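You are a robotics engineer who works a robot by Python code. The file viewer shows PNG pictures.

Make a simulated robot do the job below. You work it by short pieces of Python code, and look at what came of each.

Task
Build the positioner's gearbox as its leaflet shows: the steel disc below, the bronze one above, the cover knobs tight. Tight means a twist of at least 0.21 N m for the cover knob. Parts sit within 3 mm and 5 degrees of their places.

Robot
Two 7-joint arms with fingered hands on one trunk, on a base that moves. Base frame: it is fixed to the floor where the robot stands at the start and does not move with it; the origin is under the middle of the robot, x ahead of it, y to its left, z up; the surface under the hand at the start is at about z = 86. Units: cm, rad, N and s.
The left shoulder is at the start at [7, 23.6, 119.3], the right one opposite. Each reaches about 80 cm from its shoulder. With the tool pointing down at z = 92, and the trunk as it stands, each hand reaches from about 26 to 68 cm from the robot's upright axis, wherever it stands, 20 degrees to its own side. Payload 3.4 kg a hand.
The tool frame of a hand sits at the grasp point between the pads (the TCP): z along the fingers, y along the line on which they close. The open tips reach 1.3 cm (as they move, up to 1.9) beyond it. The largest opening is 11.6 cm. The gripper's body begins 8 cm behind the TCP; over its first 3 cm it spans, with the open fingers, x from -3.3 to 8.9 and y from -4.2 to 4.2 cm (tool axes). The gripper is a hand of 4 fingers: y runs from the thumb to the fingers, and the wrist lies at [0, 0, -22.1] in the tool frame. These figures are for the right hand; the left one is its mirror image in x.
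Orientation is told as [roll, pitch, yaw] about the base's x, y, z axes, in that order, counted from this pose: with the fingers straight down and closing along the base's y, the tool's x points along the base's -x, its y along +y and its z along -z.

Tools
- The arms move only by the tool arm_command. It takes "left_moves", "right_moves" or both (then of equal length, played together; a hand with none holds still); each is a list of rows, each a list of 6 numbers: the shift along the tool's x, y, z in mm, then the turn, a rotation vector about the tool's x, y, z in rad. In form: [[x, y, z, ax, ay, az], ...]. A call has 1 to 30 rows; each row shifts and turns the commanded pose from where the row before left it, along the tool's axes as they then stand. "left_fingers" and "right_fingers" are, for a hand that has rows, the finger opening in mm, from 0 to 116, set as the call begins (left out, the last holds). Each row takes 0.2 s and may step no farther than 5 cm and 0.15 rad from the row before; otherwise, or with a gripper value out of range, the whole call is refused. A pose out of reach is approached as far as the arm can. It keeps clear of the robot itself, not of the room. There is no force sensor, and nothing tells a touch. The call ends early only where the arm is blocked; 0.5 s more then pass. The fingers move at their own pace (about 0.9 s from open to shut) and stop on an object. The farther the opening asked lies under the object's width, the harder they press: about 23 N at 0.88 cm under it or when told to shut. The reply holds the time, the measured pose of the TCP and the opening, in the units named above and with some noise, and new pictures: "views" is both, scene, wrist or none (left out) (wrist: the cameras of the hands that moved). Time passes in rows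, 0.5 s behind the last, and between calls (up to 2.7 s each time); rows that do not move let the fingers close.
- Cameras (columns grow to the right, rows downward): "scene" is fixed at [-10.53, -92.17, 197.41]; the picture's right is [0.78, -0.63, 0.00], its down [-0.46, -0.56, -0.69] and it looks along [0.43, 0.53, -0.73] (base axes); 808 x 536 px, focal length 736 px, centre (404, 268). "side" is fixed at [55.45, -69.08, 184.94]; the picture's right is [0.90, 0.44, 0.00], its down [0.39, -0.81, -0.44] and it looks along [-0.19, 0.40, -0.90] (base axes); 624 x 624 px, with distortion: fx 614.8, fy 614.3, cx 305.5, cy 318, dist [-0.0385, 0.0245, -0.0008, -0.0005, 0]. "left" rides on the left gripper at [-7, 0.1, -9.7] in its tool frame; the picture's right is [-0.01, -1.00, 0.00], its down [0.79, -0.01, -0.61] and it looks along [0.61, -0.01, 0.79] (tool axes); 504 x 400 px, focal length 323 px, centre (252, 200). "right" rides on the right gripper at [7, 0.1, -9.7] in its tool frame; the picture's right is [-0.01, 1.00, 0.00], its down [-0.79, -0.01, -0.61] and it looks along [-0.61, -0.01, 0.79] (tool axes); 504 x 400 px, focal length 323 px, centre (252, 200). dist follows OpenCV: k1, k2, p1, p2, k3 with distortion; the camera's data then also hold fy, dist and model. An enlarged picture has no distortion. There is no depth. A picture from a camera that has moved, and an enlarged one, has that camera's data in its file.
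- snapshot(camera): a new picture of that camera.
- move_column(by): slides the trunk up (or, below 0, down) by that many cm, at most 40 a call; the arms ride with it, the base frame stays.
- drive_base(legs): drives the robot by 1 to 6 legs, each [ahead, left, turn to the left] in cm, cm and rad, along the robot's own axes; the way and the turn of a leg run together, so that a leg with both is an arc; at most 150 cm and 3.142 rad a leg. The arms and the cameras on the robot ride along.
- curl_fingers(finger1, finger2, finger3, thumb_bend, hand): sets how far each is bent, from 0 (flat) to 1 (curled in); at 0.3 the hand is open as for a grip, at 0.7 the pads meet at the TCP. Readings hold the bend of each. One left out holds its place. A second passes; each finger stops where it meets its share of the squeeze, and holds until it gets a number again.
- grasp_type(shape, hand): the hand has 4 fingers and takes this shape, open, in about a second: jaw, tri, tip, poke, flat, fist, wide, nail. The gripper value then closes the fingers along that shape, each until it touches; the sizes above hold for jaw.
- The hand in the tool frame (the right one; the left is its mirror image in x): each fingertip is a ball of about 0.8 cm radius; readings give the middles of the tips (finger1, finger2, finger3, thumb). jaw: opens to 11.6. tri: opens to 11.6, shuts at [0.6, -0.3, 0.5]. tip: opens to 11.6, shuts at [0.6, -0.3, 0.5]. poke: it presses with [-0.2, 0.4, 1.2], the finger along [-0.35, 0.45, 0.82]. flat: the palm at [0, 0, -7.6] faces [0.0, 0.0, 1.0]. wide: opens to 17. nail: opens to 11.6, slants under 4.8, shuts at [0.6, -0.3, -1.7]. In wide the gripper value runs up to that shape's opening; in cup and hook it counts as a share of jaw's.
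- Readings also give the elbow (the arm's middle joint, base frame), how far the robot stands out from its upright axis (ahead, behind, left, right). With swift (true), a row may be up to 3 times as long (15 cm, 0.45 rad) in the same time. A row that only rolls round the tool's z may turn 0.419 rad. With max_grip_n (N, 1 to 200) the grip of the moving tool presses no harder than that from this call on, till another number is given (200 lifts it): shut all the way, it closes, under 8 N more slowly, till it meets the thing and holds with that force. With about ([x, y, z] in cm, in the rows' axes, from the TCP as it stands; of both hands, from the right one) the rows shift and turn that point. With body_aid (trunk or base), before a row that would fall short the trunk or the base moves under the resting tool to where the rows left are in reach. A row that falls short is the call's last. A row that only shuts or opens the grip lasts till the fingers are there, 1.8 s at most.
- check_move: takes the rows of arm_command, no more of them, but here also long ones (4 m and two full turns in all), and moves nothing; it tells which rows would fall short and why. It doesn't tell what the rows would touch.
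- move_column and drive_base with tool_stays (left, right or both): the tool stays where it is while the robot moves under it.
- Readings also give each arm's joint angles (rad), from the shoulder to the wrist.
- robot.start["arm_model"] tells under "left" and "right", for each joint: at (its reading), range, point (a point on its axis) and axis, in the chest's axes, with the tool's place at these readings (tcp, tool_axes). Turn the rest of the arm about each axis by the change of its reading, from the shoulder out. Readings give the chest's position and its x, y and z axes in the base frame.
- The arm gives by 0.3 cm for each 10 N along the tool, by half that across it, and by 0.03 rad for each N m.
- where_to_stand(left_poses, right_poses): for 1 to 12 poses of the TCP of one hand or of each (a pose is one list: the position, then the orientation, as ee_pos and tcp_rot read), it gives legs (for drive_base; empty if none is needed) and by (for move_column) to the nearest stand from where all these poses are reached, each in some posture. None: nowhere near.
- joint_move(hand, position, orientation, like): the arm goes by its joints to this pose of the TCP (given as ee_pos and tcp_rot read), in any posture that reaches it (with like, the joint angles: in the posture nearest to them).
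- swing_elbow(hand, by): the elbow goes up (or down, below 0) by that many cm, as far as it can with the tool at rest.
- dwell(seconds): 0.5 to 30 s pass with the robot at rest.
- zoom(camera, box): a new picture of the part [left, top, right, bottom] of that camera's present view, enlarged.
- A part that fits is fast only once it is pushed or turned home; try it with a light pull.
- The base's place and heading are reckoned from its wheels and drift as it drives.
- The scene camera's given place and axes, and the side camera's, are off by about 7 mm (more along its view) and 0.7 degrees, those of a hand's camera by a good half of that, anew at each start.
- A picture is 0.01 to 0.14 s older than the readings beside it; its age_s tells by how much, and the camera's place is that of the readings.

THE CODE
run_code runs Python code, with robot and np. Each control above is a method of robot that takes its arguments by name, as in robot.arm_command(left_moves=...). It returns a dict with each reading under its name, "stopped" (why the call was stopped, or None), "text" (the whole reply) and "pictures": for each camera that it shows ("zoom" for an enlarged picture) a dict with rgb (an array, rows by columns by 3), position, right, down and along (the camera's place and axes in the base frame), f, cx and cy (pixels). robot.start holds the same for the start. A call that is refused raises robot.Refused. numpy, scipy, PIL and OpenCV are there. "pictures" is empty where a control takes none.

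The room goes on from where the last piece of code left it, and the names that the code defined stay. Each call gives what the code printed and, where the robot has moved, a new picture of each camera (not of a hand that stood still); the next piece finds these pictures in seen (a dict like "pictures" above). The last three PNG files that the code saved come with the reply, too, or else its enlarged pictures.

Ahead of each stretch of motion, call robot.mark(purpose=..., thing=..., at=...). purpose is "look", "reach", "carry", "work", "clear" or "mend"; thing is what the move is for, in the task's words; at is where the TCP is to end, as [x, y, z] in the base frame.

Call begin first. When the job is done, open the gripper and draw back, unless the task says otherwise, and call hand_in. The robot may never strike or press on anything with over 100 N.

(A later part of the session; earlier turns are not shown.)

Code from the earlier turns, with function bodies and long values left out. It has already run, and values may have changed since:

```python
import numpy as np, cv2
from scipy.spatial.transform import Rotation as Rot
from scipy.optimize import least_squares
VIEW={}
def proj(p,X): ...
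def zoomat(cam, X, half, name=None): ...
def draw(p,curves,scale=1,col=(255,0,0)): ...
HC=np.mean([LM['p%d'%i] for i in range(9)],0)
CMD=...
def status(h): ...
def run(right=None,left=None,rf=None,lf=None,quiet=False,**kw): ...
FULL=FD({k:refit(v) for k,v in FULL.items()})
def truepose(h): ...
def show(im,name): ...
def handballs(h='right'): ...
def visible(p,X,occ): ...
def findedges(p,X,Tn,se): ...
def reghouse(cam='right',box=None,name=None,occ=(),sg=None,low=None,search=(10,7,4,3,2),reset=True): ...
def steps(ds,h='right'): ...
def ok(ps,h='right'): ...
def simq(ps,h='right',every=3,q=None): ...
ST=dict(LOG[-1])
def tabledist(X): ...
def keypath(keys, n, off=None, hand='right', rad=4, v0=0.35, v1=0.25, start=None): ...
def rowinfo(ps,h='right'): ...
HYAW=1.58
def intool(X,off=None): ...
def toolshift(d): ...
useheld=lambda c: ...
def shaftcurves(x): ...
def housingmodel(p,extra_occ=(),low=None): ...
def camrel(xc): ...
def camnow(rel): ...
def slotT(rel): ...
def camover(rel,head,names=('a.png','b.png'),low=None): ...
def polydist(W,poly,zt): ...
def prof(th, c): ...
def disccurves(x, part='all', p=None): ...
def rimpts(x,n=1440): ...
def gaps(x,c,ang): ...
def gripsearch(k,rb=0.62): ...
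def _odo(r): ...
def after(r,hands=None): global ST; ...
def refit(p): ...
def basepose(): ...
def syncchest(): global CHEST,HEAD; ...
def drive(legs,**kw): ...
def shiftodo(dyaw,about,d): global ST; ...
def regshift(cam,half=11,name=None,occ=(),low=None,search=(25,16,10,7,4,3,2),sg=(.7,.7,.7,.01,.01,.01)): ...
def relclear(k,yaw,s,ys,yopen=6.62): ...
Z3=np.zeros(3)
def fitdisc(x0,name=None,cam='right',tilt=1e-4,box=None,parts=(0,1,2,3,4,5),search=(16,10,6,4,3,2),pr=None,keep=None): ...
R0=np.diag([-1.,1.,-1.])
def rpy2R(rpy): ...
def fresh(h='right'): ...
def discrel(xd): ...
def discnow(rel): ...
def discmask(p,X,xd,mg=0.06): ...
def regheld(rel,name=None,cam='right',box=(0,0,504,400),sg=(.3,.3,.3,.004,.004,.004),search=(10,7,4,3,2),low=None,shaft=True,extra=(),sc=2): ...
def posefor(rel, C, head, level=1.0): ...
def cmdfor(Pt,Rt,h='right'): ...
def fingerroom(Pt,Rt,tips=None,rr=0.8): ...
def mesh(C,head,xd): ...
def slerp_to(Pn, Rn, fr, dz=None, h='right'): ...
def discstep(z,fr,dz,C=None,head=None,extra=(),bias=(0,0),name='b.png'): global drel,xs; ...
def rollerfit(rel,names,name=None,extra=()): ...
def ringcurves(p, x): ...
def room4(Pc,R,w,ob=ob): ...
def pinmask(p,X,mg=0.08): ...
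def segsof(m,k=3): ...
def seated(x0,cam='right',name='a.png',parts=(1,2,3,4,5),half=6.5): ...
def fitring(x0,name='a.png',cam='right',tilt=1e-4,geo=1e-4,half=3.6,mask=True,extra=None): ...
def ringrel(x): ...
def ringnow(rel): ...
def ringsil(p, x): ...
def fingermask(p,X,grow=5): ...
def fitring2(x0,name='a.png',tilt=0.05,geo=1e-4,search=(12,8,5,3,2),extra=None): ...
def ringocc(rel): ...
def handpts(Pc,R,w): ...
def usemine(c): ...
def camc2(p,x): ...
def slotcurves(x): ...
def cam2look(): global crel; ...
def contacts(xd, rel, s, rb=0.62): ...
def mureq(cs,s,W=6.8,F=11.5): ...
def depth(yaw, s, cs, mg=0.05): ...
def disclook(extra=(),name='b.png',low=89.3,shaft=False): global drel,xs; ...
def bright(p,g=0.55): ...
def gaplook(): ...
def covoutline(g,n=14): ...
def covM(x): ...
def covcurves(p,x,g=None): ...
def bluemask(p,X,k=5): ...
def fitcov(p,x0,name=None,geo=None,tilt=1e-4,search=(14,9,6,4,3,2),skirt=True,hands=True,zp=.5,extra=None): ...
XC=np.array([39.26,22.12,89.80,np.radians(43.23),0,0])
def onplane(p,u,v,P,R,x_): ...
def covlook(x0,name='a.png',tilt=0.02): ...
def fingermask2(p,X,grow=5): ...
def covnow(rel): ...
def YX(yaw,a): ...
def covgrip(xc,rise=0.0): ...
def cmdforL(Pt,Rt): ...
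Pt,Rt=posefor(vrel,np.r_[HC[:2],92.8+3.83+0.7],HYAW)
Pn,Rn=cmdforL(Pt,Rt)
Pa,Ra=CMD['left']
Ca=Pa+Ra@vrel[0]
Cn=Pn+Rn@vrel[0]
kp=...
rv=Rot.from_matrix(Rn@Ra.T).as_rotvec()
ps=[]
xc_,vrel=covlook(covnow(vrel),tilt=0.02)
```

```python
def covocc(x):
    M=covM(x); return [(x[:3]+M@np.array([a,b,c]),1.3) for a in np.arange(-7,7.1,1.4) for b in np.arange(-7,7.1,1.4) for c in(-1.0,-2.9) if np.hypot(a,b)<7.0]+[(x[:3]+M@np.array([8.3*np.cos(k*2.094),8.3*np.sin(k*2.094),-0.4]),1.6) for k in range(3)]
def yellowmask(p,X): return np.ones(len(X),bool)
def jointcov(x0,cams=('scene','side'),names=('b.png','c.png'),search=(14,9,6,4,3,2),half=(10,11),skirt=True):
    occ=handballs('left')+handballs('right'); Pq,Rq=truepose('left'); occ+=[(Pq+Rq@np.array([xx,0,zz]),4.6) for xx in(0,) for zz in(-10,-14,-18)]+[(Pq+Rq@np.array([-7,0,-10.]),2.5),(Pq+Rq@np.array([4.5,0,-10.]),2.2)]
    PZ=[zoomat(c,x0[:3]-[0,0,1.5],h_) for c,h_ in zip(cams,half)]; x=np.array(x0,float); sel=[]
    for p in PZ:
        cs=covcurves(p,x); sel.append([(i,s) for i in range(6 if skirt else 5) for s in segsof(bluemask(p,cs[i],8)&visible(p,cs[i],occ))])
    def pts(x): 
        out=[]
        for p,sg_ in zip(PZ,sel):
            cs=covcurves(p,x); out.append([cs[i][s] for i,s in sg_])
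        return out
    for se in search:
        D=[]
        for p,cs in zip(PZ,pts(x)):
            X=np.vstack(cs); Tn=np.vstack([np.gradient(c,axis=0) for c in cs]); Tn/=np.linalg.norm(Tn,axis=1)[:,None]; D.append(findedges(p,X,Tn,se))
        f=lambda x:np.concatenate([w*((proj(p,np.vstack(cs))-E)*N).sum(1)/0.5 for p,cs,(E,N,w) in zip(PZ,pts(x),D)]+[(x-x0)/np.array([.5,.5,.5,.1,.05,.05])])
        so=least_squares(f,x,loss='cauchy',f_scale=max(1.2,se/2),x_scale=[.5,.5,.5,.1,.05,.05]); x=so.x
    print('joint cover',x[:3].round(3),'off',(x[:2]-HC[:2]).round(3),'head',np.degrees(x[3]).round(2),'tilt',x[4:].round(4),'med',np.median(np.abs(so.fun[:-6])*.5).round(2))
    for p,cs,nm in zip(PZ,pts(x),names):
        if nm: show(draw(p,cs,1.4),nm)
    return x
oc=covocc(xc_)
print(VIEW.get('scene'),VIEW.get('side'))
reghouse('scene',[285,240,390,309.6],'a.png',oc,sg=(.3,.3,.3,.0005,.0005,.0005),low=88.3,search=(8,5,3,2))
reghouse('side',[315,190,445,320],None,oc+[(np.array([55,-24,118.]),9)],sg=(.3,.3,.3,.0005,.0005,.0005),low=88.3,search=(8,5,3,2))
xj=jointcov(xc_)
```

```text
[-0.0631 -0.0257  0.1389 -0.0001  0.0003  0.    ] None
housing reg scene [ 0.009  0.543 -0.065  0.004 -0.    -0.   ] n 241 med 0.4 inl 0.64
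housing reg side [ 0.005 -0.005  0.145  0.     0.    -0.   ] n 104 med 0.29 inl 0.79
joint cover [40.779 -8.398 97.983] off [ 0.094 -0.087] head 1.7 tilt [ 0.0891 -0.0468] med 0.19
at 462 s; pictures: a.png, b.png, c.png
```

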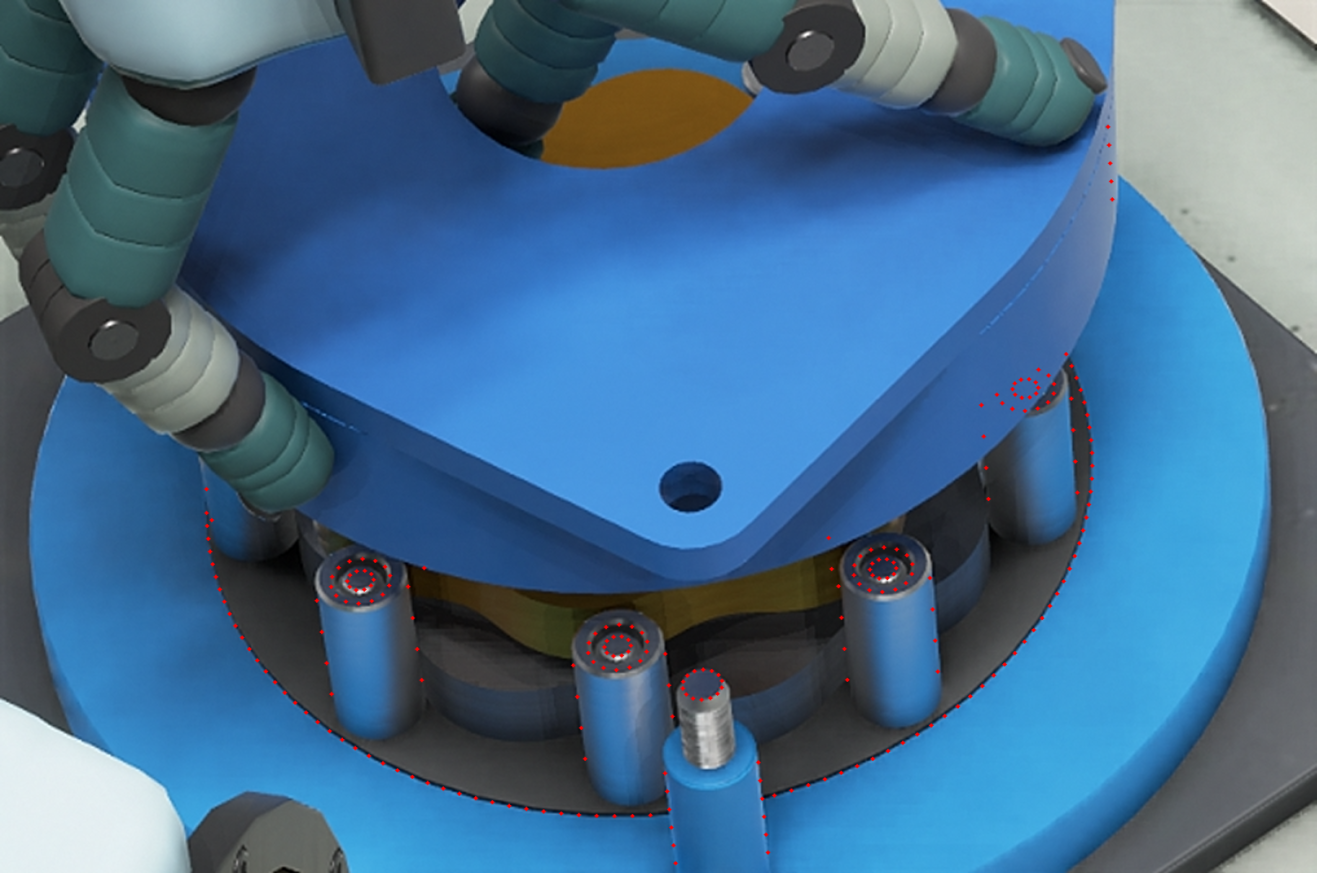

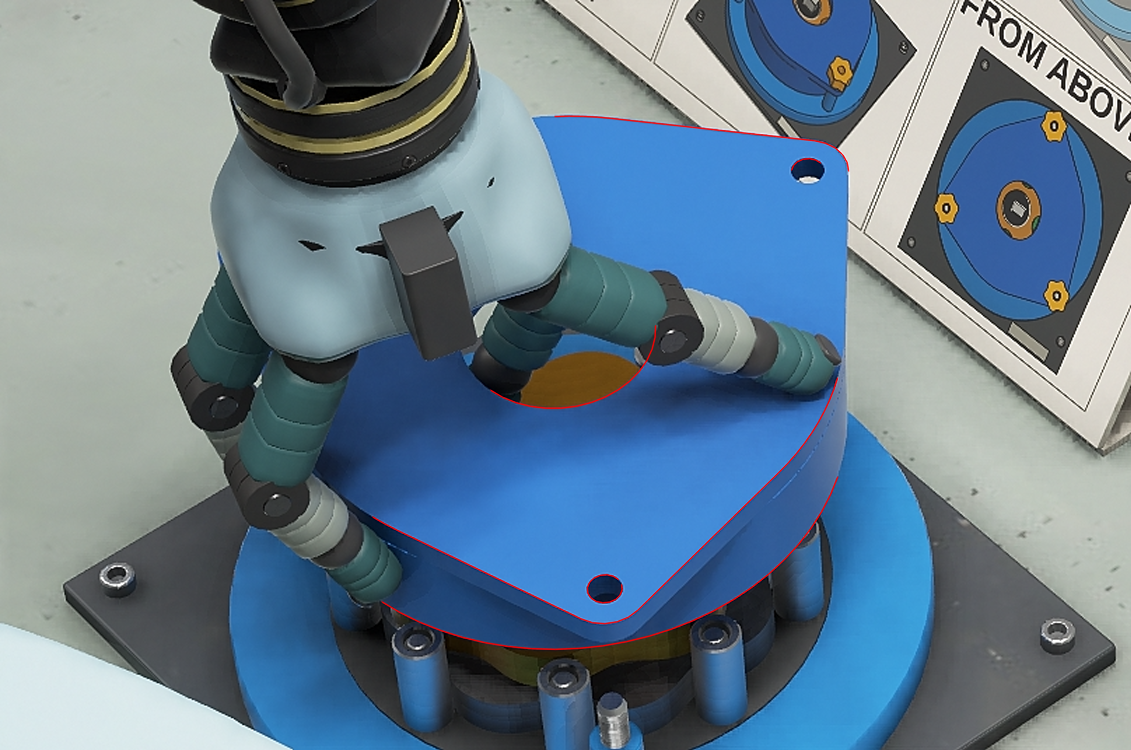

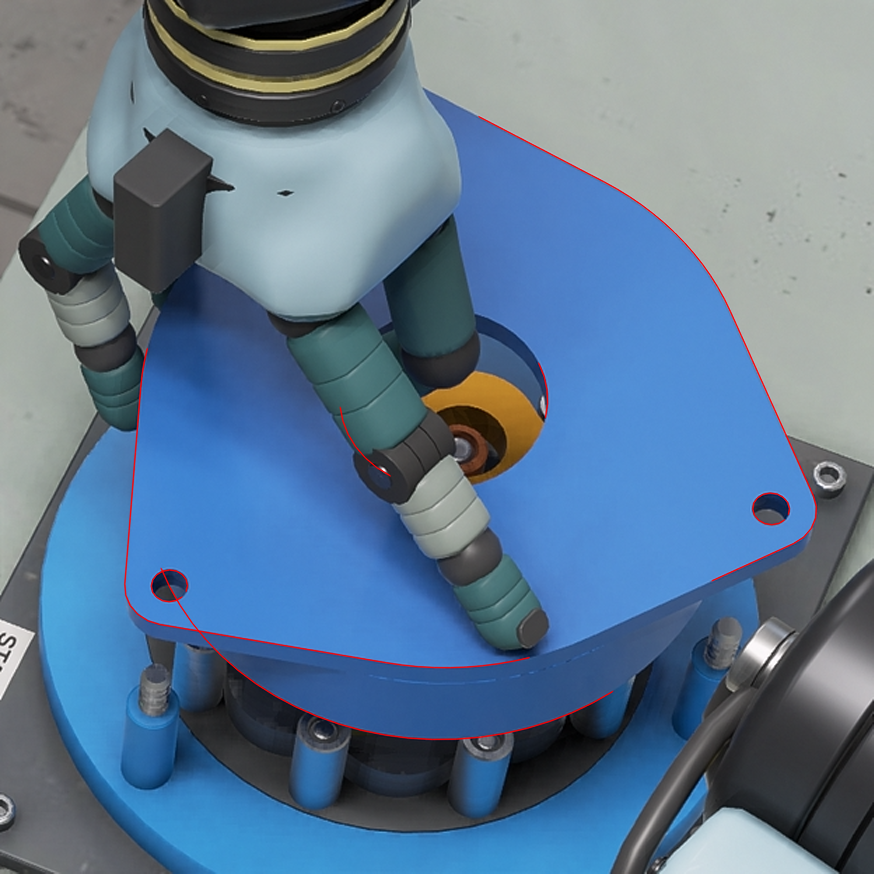

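```python
reghouse('scene',[285,240,390,309.6],None,oc,sg=(.3,.3,.3,1e-6,1e-6,1e-6),low=88.3,search=(8,5,3,2))
xj=jointcov(xj,names=(None,None),search=(6,4,3,2))
def relfrom(x):
    Pq,Rq=truepose('left'); M=covM(x); return (Rq.T@(x[:3]-Pq),Rq.T@M[:,0],Rq.T@M[:,2])
def covmove(x,ztop,fr,dz,bias=(0,0),head=HYAW,go=True):
    rel=relfrom(x); Pt,Rt=posefor(rel,np.r_[HC[:2]+np.array(bias),ztop],head); Pn,Rn=cmdforL(Pt,Rt); Pa,Ra=CMD['left']; piv=rel[0]-rel[2]*2.0
    Ca=Pa+Ra@piv; Cn=Pn+Rn@piv; rv=Rot.from_matrix(Rn@Ra.T).as_rotvec(); ps=[]
    for a,b in zip(fr,dz):
        R_=Rot.from_rotvec(rv*a).as_matrix()@Ra; ps.append((Ca+(Cn-Ca)*np.array([a,a,b])-R_@piv,R_))
    print('move',(Cn-Ca).round(3),rv.round(4))
    if go: run(left=ps)
    return rel
def covcheck(rel):
    global vrel
    x,vrel=covlook(covnow(vrel),tilt=0.02); return jointcov(np.r_[covnow(rel)[:3]+x[:3]-covnow(vrel0)[:3],x[3:6]])
vrel0=vrel
relj=covmove(xj,95.3,[.2,.5,.8,1,1,1,1,1],[.03,.1,.22,.4,.6,.8,.94,1]); print(ST['left_bend'])
xj=covcheck(relj)
```

```text
housing reg scene [-0.013 -0.03   0.019  0.     0.    -0.   ] n 241 med 0.47 inl 0.59
joint cover [40.779 -8.404 97.998] off [ 0.094 -0.094] head 1.78 tilt [ 0.0875 -0.0426] med 0.13
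move [-0.18  -0.082 -2.707] [-0.0875  0.0427 -0.0035]
left t 463.5 pos [36.216 -9.555 94.13 ] rpy [-0.056, 0.104, 1.2825] err [-0.16  0.05  0.11] [-0.003 -0.003  0.004] w 3.92 stop None
   tips [[-1.81, 4.24, 0.76], [1.95, 2.91, 0.49], [1.81, -9.33, -1.27], [-1.92, -1.18, 0.41]] q [1.812, 0.099, -1.663, 1.653, -1.278, 1.382, 0.539] chest [2.81, -26.15, 111.78]
[0.46, 0.55, 0.0, 0.66]
left cover [40.553 -8.548 95.282] head 1.88 tilt [ 0.0019 -0.0011] [] 0.14 0.96
in tool [-2.065 -3.943 -1.157] [-0.3134 -0.9494  0.0188] [ 0.1061 -0.0547 -0.9928]
joint cover [40.646 -8.389 95.337] off [-0.04  -0.078] head 1.88 tilt [-0.0026  0.0001] med 0.11
at 464 s; pictures: scene, left, side, a.png, b.png, c.png
```

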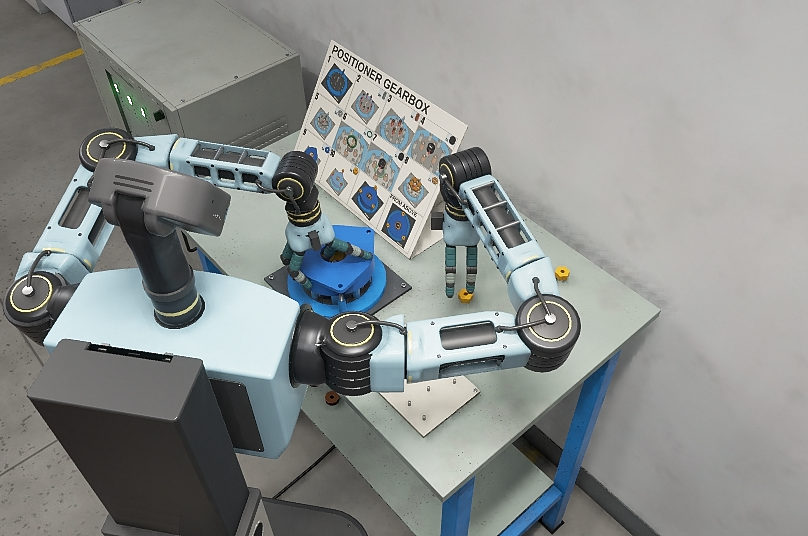

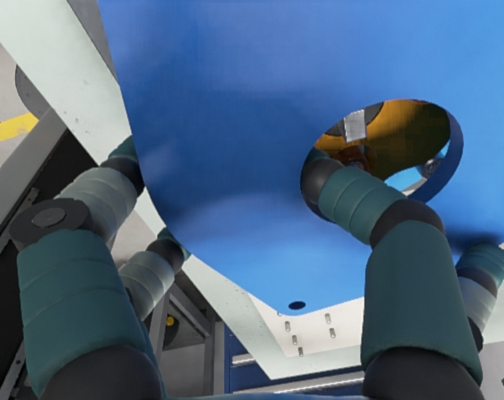

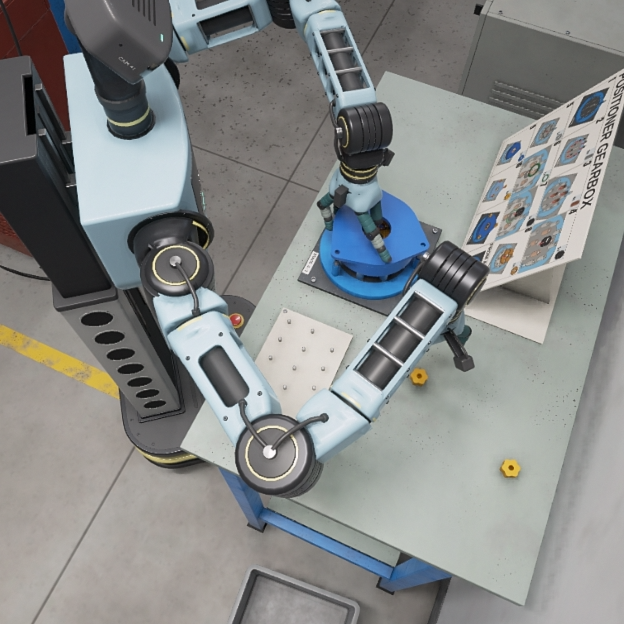

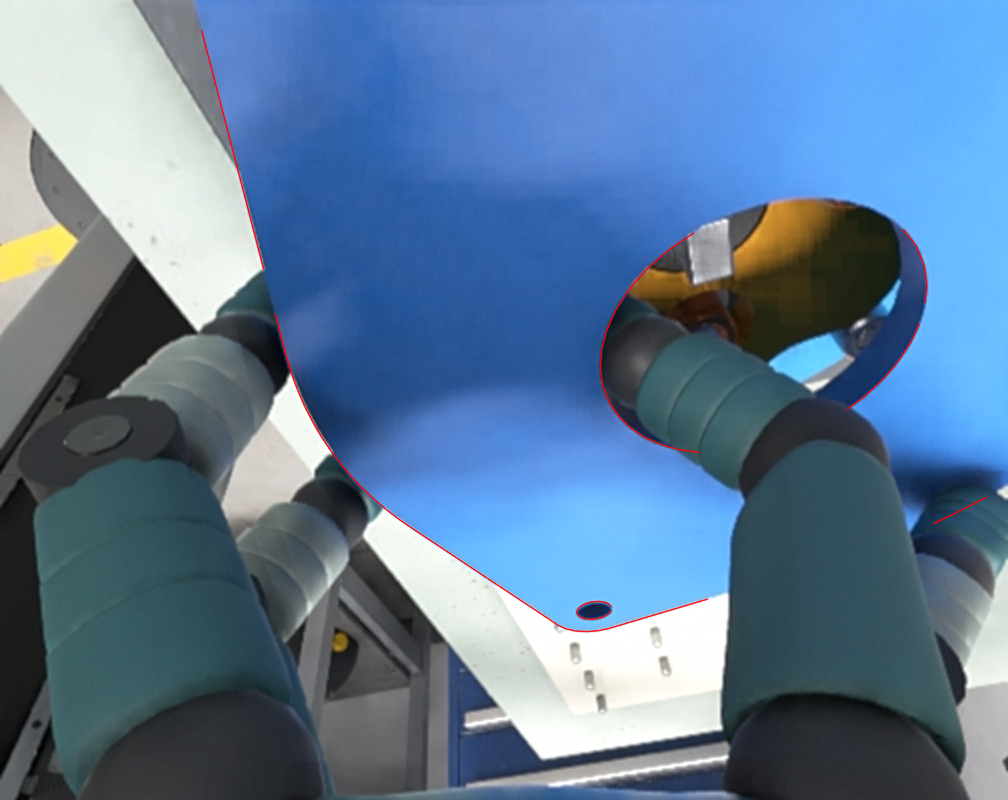

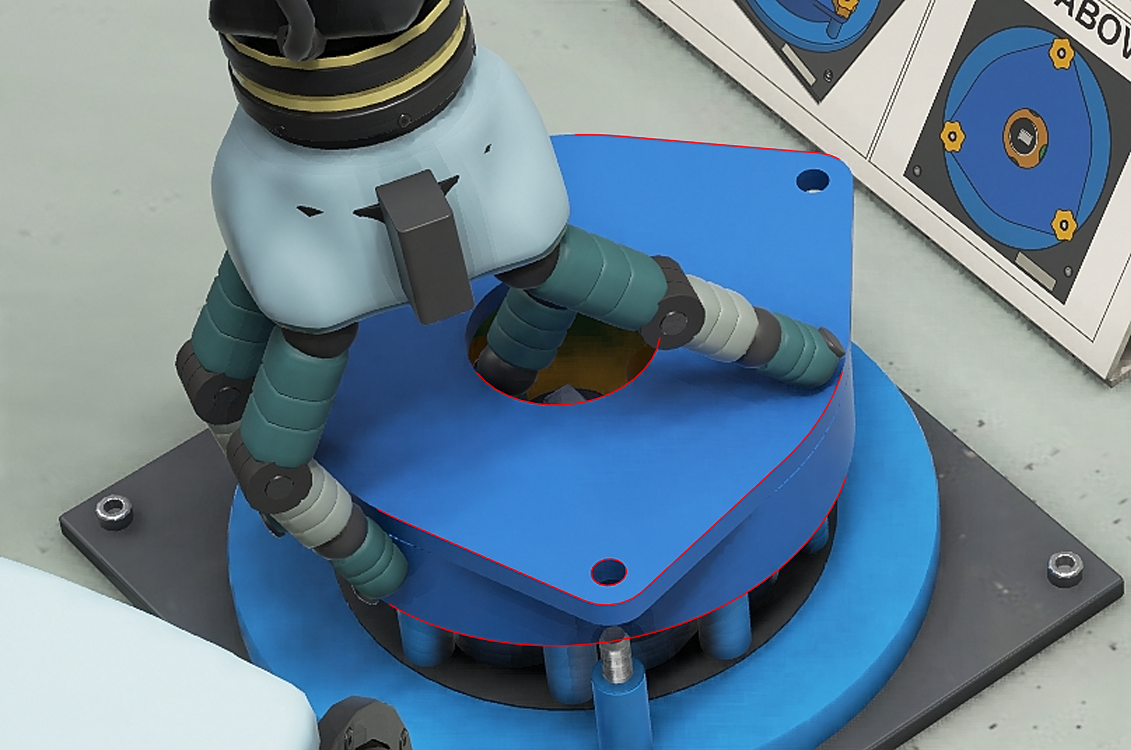

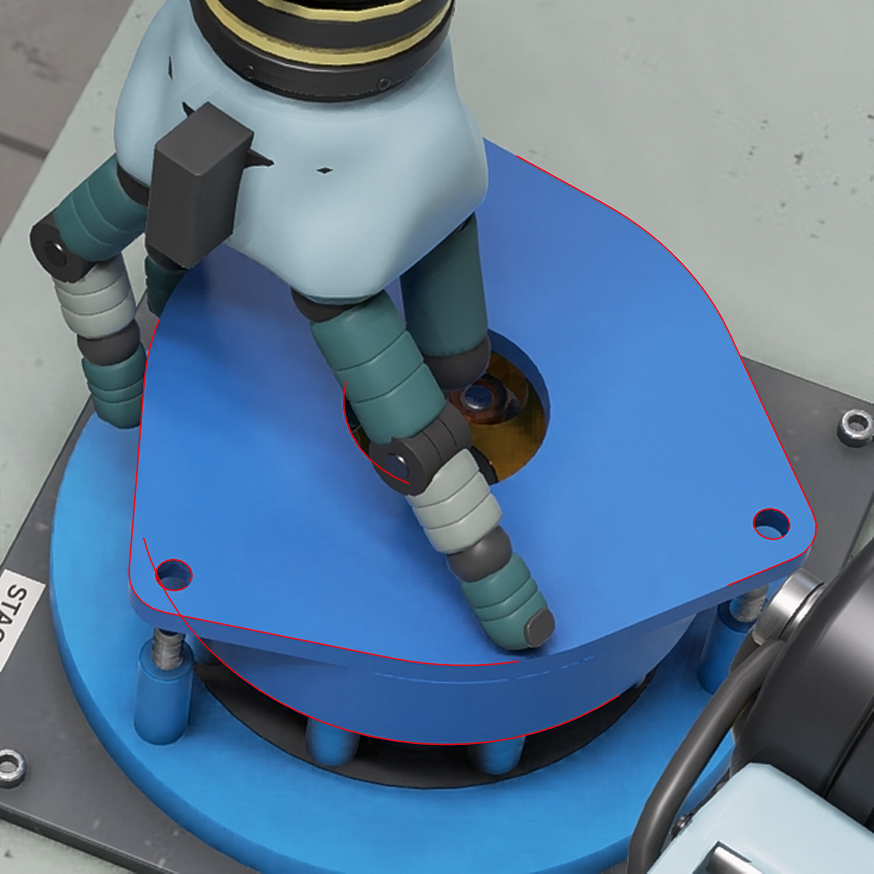

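```python
vrel0=vrel
relj=covmove(xj,94.45,[.7,1,1,1],[.15,.4,.72,1]); print(ST['left_bend'])
xj=covcheck(relj)
def thumbw(x):
    rel=relfrom(x); Pq,Rq=truepose('left'); B=Pq+Rq@np.array(ST['left_fingertips'][3]); return B
print('thumb',thumbw(xj)-np.r_[HC[:2],0])
```

```text
move [ 0.04   0.083 -0.887] [ 0.0026 -0.0001 -0.0052]
left t 464.7 pos [36.226 -9.495 93.18 ] rpy [-0.051, 0.102, 1.2735] err [-0.18  0.    0.05] [-0.002  0.002 -0.   ] w 3.92 stop None
   tips [[-1.81, 4.24, 0.76], [1.95, 2.91, 0.49], [1.81, -9.33, -1.27], [-1.92, -1.18, 0.41]] q [1.799, 0.093, -1.679, 1.646, -1.29, 1.374, 0.529] chest [2.81, -26.15, 111.78]
[0.46, 0.55, 0.0, 0.66]
left cover [40.577 -8.532 94.321] head 1.37 tilt [0.0063 0.0033] [] 0.13 0.94
in tool [-2.065 -3.943 -1.161] [-0.3139 -0.9493  0.0188] [ 0.1066 -0.0549 -0.9928]
joint cover [40.747 -8.338 94.397] off [ 0.062 -0.027] head 1.39 tilt [0.0039 0.0038] med 0.12
thumb [-2.7644  0.2578 92.6366]
at 465 s; pictures: scene, left, side, a.png, b.png, c.png
```

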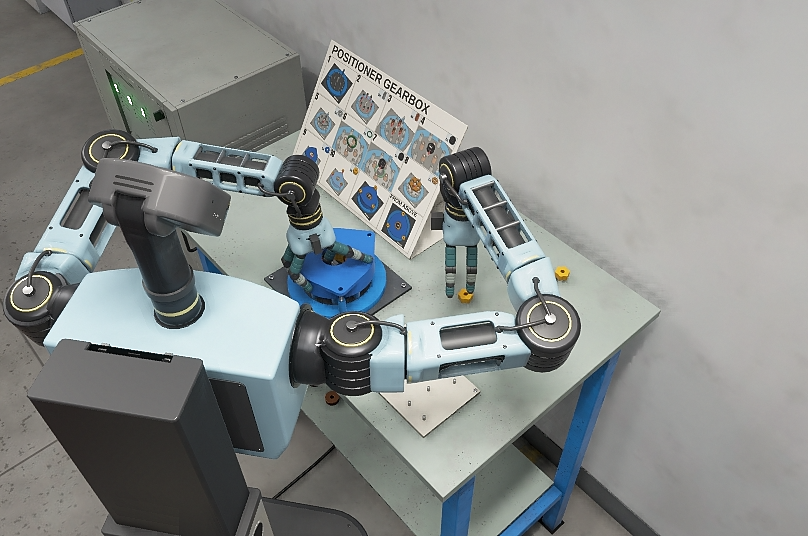

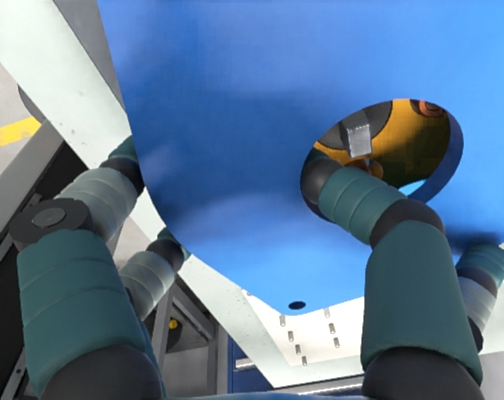

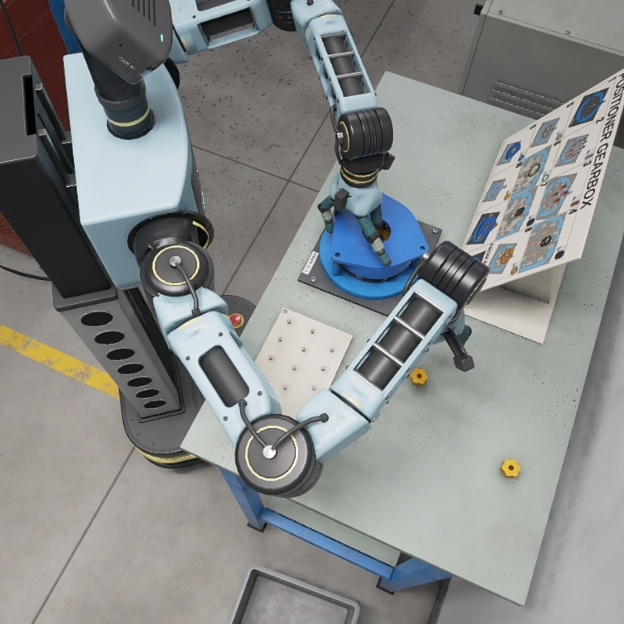

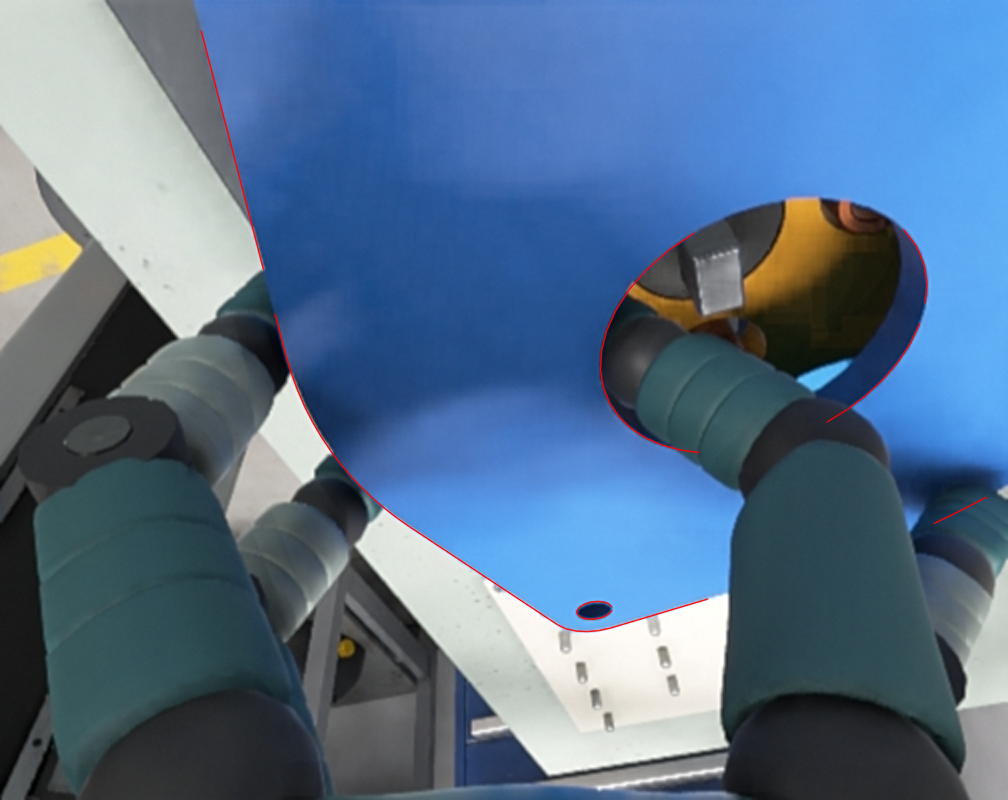

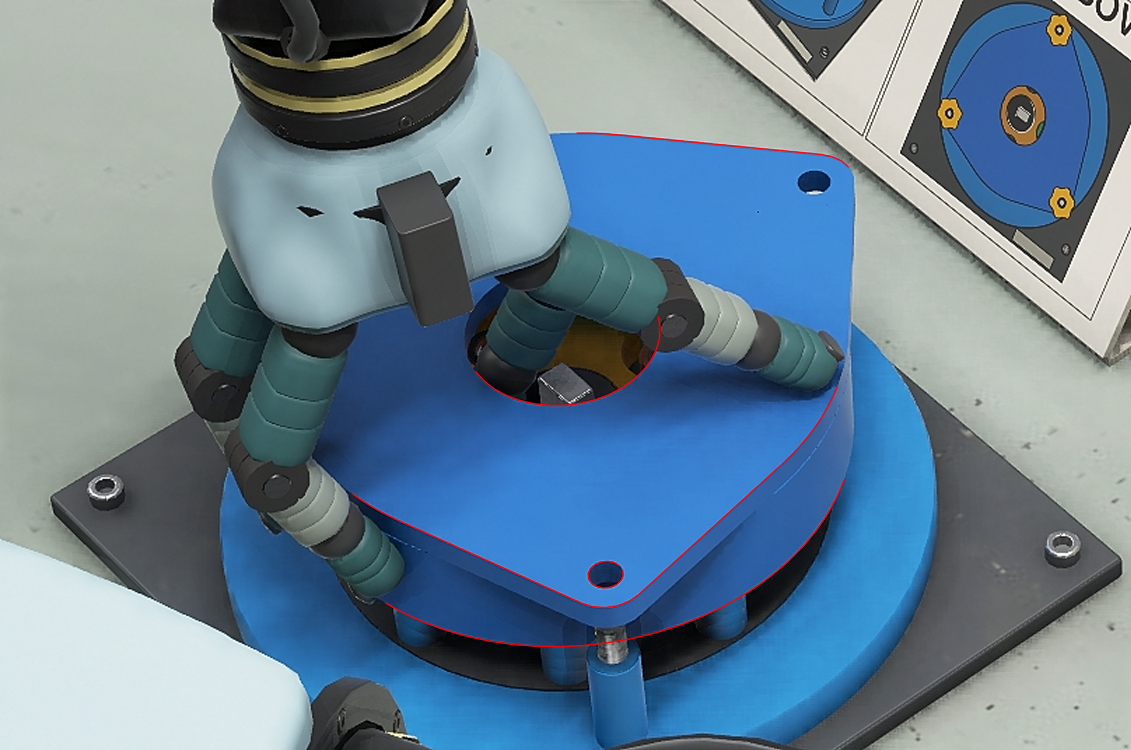

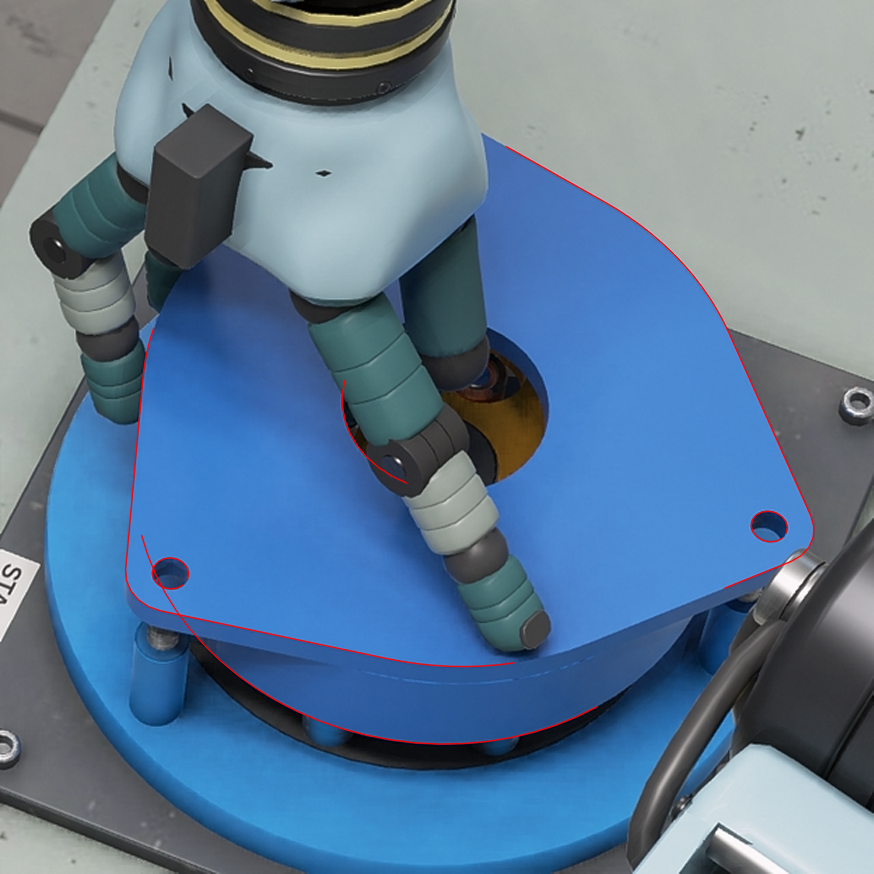

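```python
import inspect
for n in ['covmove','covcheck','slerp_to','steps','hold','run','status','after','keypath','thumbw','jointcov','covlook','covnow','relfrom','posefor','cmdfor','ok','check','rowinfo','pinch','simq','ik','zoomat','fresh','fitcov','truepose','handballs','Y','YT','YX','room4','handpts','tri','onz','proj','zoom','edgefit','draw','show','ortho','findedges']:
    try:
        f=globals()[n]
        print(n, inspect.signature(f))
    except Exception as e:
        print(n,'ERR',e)
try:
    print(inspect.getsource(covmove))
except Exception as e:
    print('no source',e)
print(xj, relj if 'relj' in globals() else None)
status()
```

```text
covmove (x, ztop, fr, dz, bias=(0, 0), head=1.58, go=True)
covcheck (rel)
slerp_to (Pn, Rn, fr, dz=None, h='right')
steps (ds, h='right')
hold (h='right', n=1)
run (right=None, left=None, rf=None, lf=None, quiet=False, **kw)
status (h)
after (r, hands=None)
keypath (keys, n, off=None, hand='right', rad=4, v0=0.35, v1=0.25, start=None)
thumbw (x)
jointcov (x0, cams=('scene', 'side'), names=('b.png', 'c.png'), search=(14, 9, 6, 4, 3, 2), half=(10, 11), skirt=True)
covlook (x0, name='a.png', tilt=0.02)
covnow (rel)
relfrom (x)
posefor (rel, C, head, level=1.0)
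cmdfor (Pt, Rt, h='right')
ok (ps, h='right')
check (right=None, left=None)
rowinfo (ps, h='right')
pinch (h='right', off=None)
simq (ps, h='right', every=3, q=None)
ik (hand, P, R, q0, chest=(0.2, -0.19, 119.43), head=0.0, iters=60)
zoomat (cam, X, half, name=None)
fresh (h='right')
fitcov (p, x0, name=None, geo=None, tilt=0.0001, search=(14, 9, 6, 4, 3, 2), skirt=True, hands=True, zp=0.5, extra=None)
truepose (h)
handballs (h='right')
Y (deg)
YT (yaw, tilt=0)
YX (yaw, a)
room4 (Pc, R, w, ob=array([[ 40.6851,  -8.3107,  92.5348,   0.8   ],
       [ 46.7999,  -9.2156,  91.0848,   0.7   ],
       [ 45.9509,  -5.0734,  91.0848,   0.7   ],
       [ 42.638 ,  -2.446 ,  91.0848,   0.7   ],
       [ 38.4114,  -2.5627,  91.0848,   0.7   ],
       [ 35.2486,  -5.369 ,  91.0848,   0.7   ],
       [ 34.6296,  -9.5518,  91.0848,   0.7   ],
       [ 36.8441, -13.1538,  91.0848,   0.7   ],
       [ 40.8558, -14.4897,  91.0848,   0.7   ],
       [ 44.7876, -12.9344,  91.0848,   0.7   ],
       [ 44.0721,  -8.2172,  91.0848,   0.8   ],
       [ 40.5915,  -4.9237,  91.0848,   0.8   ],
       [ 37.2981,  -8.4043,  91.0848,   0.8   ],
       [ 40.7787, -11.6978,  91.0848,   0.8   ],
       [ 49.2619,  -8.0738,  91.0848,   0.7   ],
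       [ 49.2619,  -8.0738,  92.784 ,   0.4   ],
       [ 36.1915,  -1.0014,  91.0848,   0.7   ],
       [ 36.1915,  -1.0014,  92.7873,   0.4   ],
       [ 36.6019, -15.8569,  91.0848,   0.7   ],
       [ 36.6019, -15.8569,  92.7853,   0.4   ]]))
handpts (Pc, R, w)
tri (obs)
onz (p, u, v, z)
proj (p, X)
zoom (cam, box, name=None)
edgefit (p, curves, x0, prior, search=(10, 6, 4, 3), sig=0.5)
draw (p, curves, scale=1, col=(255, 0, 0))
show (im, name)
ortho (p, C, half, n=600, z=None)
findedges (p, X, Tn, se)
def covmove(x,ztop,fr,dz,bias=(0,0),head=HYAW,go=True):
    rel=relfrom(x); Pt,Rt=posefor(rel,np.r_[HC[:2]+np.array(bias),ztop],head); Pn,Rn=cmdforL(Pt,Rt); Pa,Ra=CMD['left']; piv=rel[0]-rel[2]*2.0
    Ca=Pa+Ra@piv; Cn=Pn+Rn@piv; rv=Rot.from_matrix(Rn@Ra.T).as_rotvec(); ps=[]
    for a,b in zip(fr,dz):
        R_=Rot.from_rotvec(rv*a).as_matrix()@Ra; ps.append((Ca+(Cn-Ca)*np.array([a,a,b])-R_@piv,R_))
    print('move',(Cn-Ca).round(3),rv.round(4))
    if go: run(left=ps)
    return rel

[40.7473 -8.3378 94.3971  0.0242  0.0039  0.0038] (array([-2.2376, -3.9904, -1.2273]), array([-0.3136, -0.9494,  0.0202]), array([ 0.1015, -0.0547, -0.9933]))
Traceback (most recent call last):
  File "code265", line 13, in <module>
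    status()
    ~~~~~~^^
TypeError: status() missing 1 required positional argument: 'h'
at 465 s; pictures: none, as the robot has not moved
```

```python
status('left'); status('right')
```

```text
left t 464.7 pos [36.226 -9.495 93.18 ] rpy [-0.051, 0.102, 1.2735] err [-0.18  0.    0.05] [-0.002  0.002 -0.   ] w 3.92 stop None
   tips [[-1.81, 4.24, 0.76], [1.95, 2.91, 0.49], [1.81, -9.33, -1.27], [-1.92, -1.18, 0.41]] q [1.799, 0.093, -1.679, 1.646, -1.29, 1.374, 0.529] chest [2.81, -26.15, 111.78]
right t 464.7 pos [ 55.955 -26.904  97.07 ] rpy [-0.001, -0.002, 2.4435] err [-0.04  0.1   0.07] [0.002 0.001 0.   ] w 9.9 stop None
   tips [[1.9, 5.65, 0.57], [-1.86, 6.76, 0.43], [-1.84, -6.82, 0.4], [1.88, -5.77, 0.49]] q [1.499, 1.377, -1.253, 1.998, -1.484, 1.796, 0.456] chest [2.81, -26.15, 111.78]
at 465 s; pictures: none, as the robot has not moved
```

```python
xj=jointcov(xj); x,vrel=covlook(xj); print(thumbw(xj).round(2))
```

```text
joint cover [40.745 -8.338 94.401] off [ 0.06  -0.027] head 1.4 tilt [0.0039 0.0037] med 0.09
left cover [40.578 -8.534 94.319] head 1.38 tilt [0.0067 0.0039] [] 0.13 0.93
in tool [-2.064 -3.944 -1.159] [-0.3141 -0.9492  0.0194] [ 0.1068 -0.0556 -0.9927]
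[37.92 -8.05 92.64]
at 465 s; pictures: b.png, c.png, a.png
```

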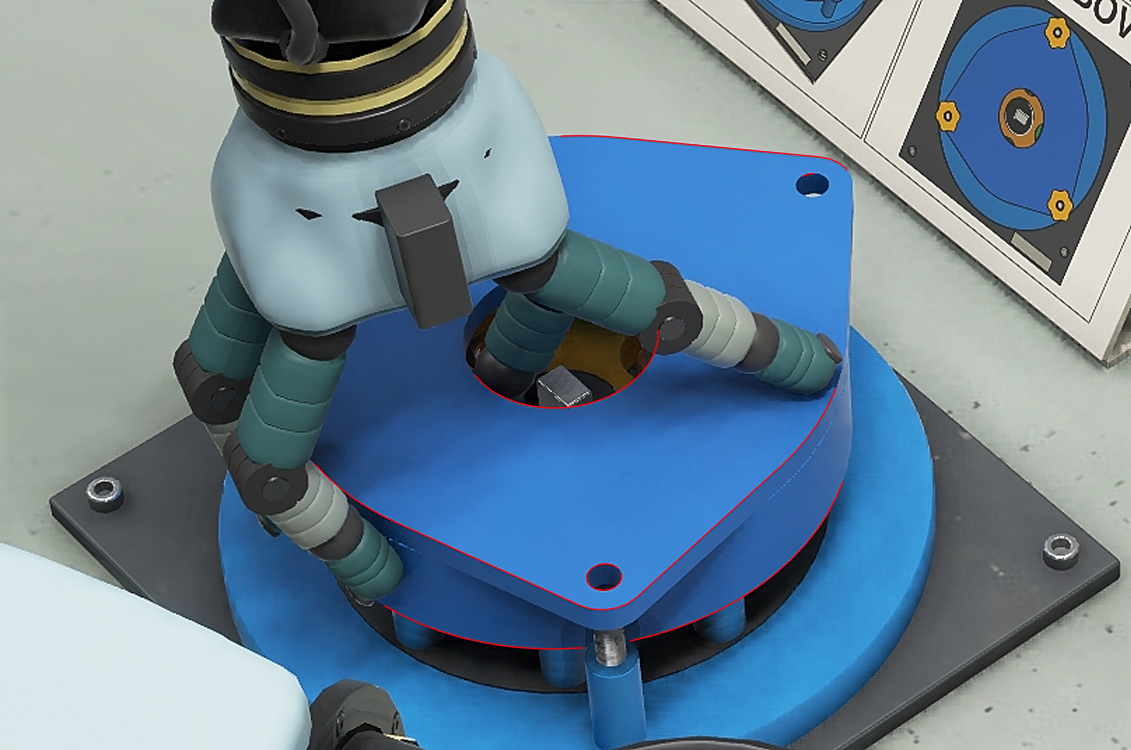

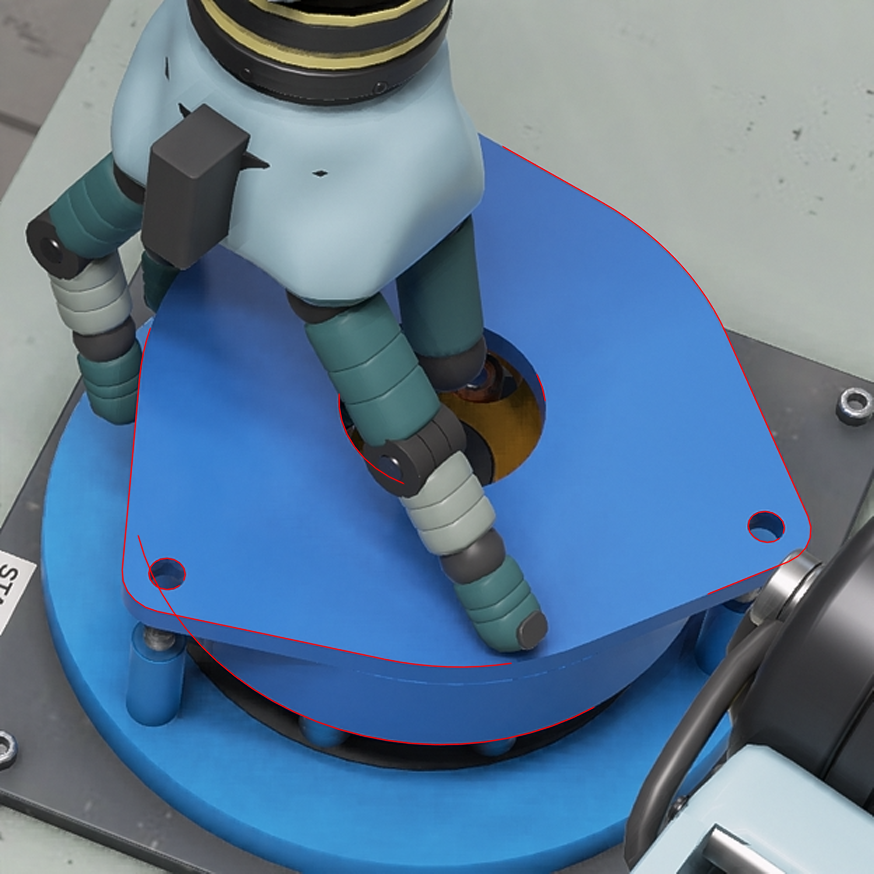

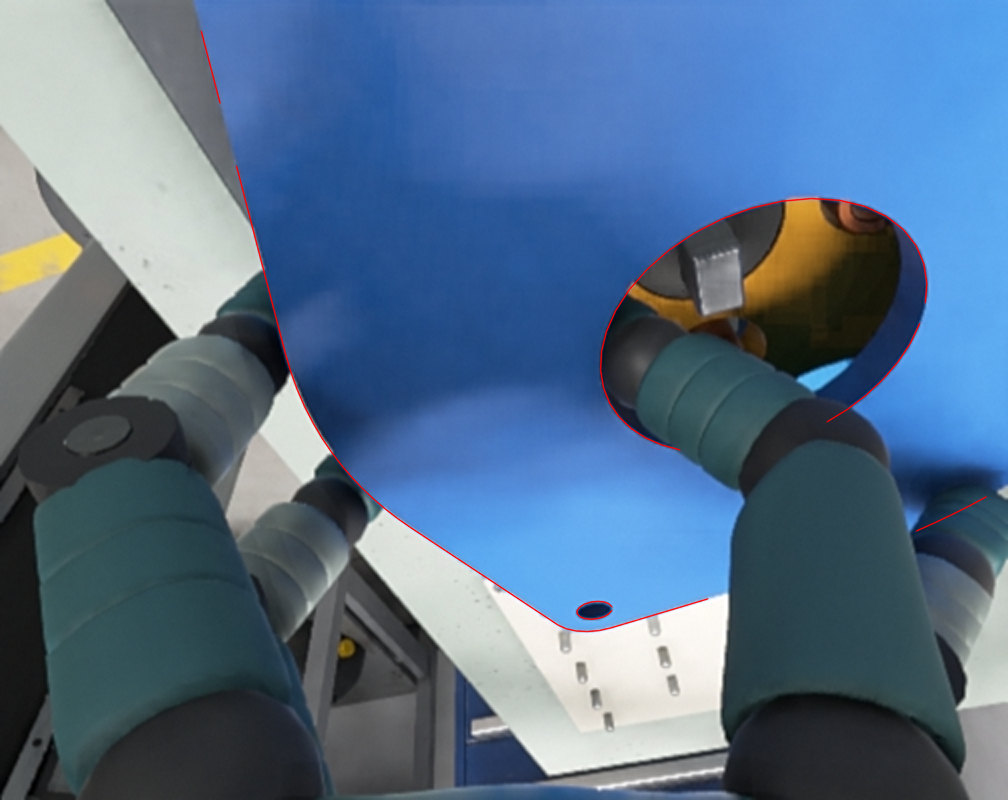

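```python
vrel0=vrel
robot.mark(purpose='carry',thing='cover',at=[36.15,-9.48,92.6])
relj=covmove(xj,93.83,[0.4,0.8,1,1],[0.25,0.55,0.85,1],bias=(-0.02,0.0))
xj=covcheck(relj); print(thumbw(xj).round(2))
```

```text
move [-0.073  0.02  -0.571] [-0.0039 -0.0037  0.0032]
left t 465.7 pos [36.256 -9.595 92.61 ] rpy [-0.056, 0.103, 1.2745] err [-0.08 -0.11  0.07] [-0.     0.001 -0.002] w 3.91 stop None
   tips [[-1.81, 4.24, 0.76], [1.95, 2.91, 0.49], [1.81, -9.33, -1.27], [-1.92, -1.18, 0.41]] q [1.791, 0.096, -1.686, 1.655, -1.302, 1.361, 0.532] chest [2.8, -26.15, 111.78]
left cover [40.598 -8.624 93.777] head 1.44 tilt [ 0.0065 -0.001 ] [] 0.17 0.94
in tool [-2.064 -3.94  -1.169] [-0.3139 -0.9493  0.0189] [ 0.1088 -0.0558 -0.9925]
joint cover [40.673 -8.345 93.897] off [-0.012 -0.034] head 1.41 tilt [0.0038 0.0007] med 0.1
[37.95 -8.15 92.07]
at 466 s; pictures: scene, left, side, a.png, b.png, c.png
```

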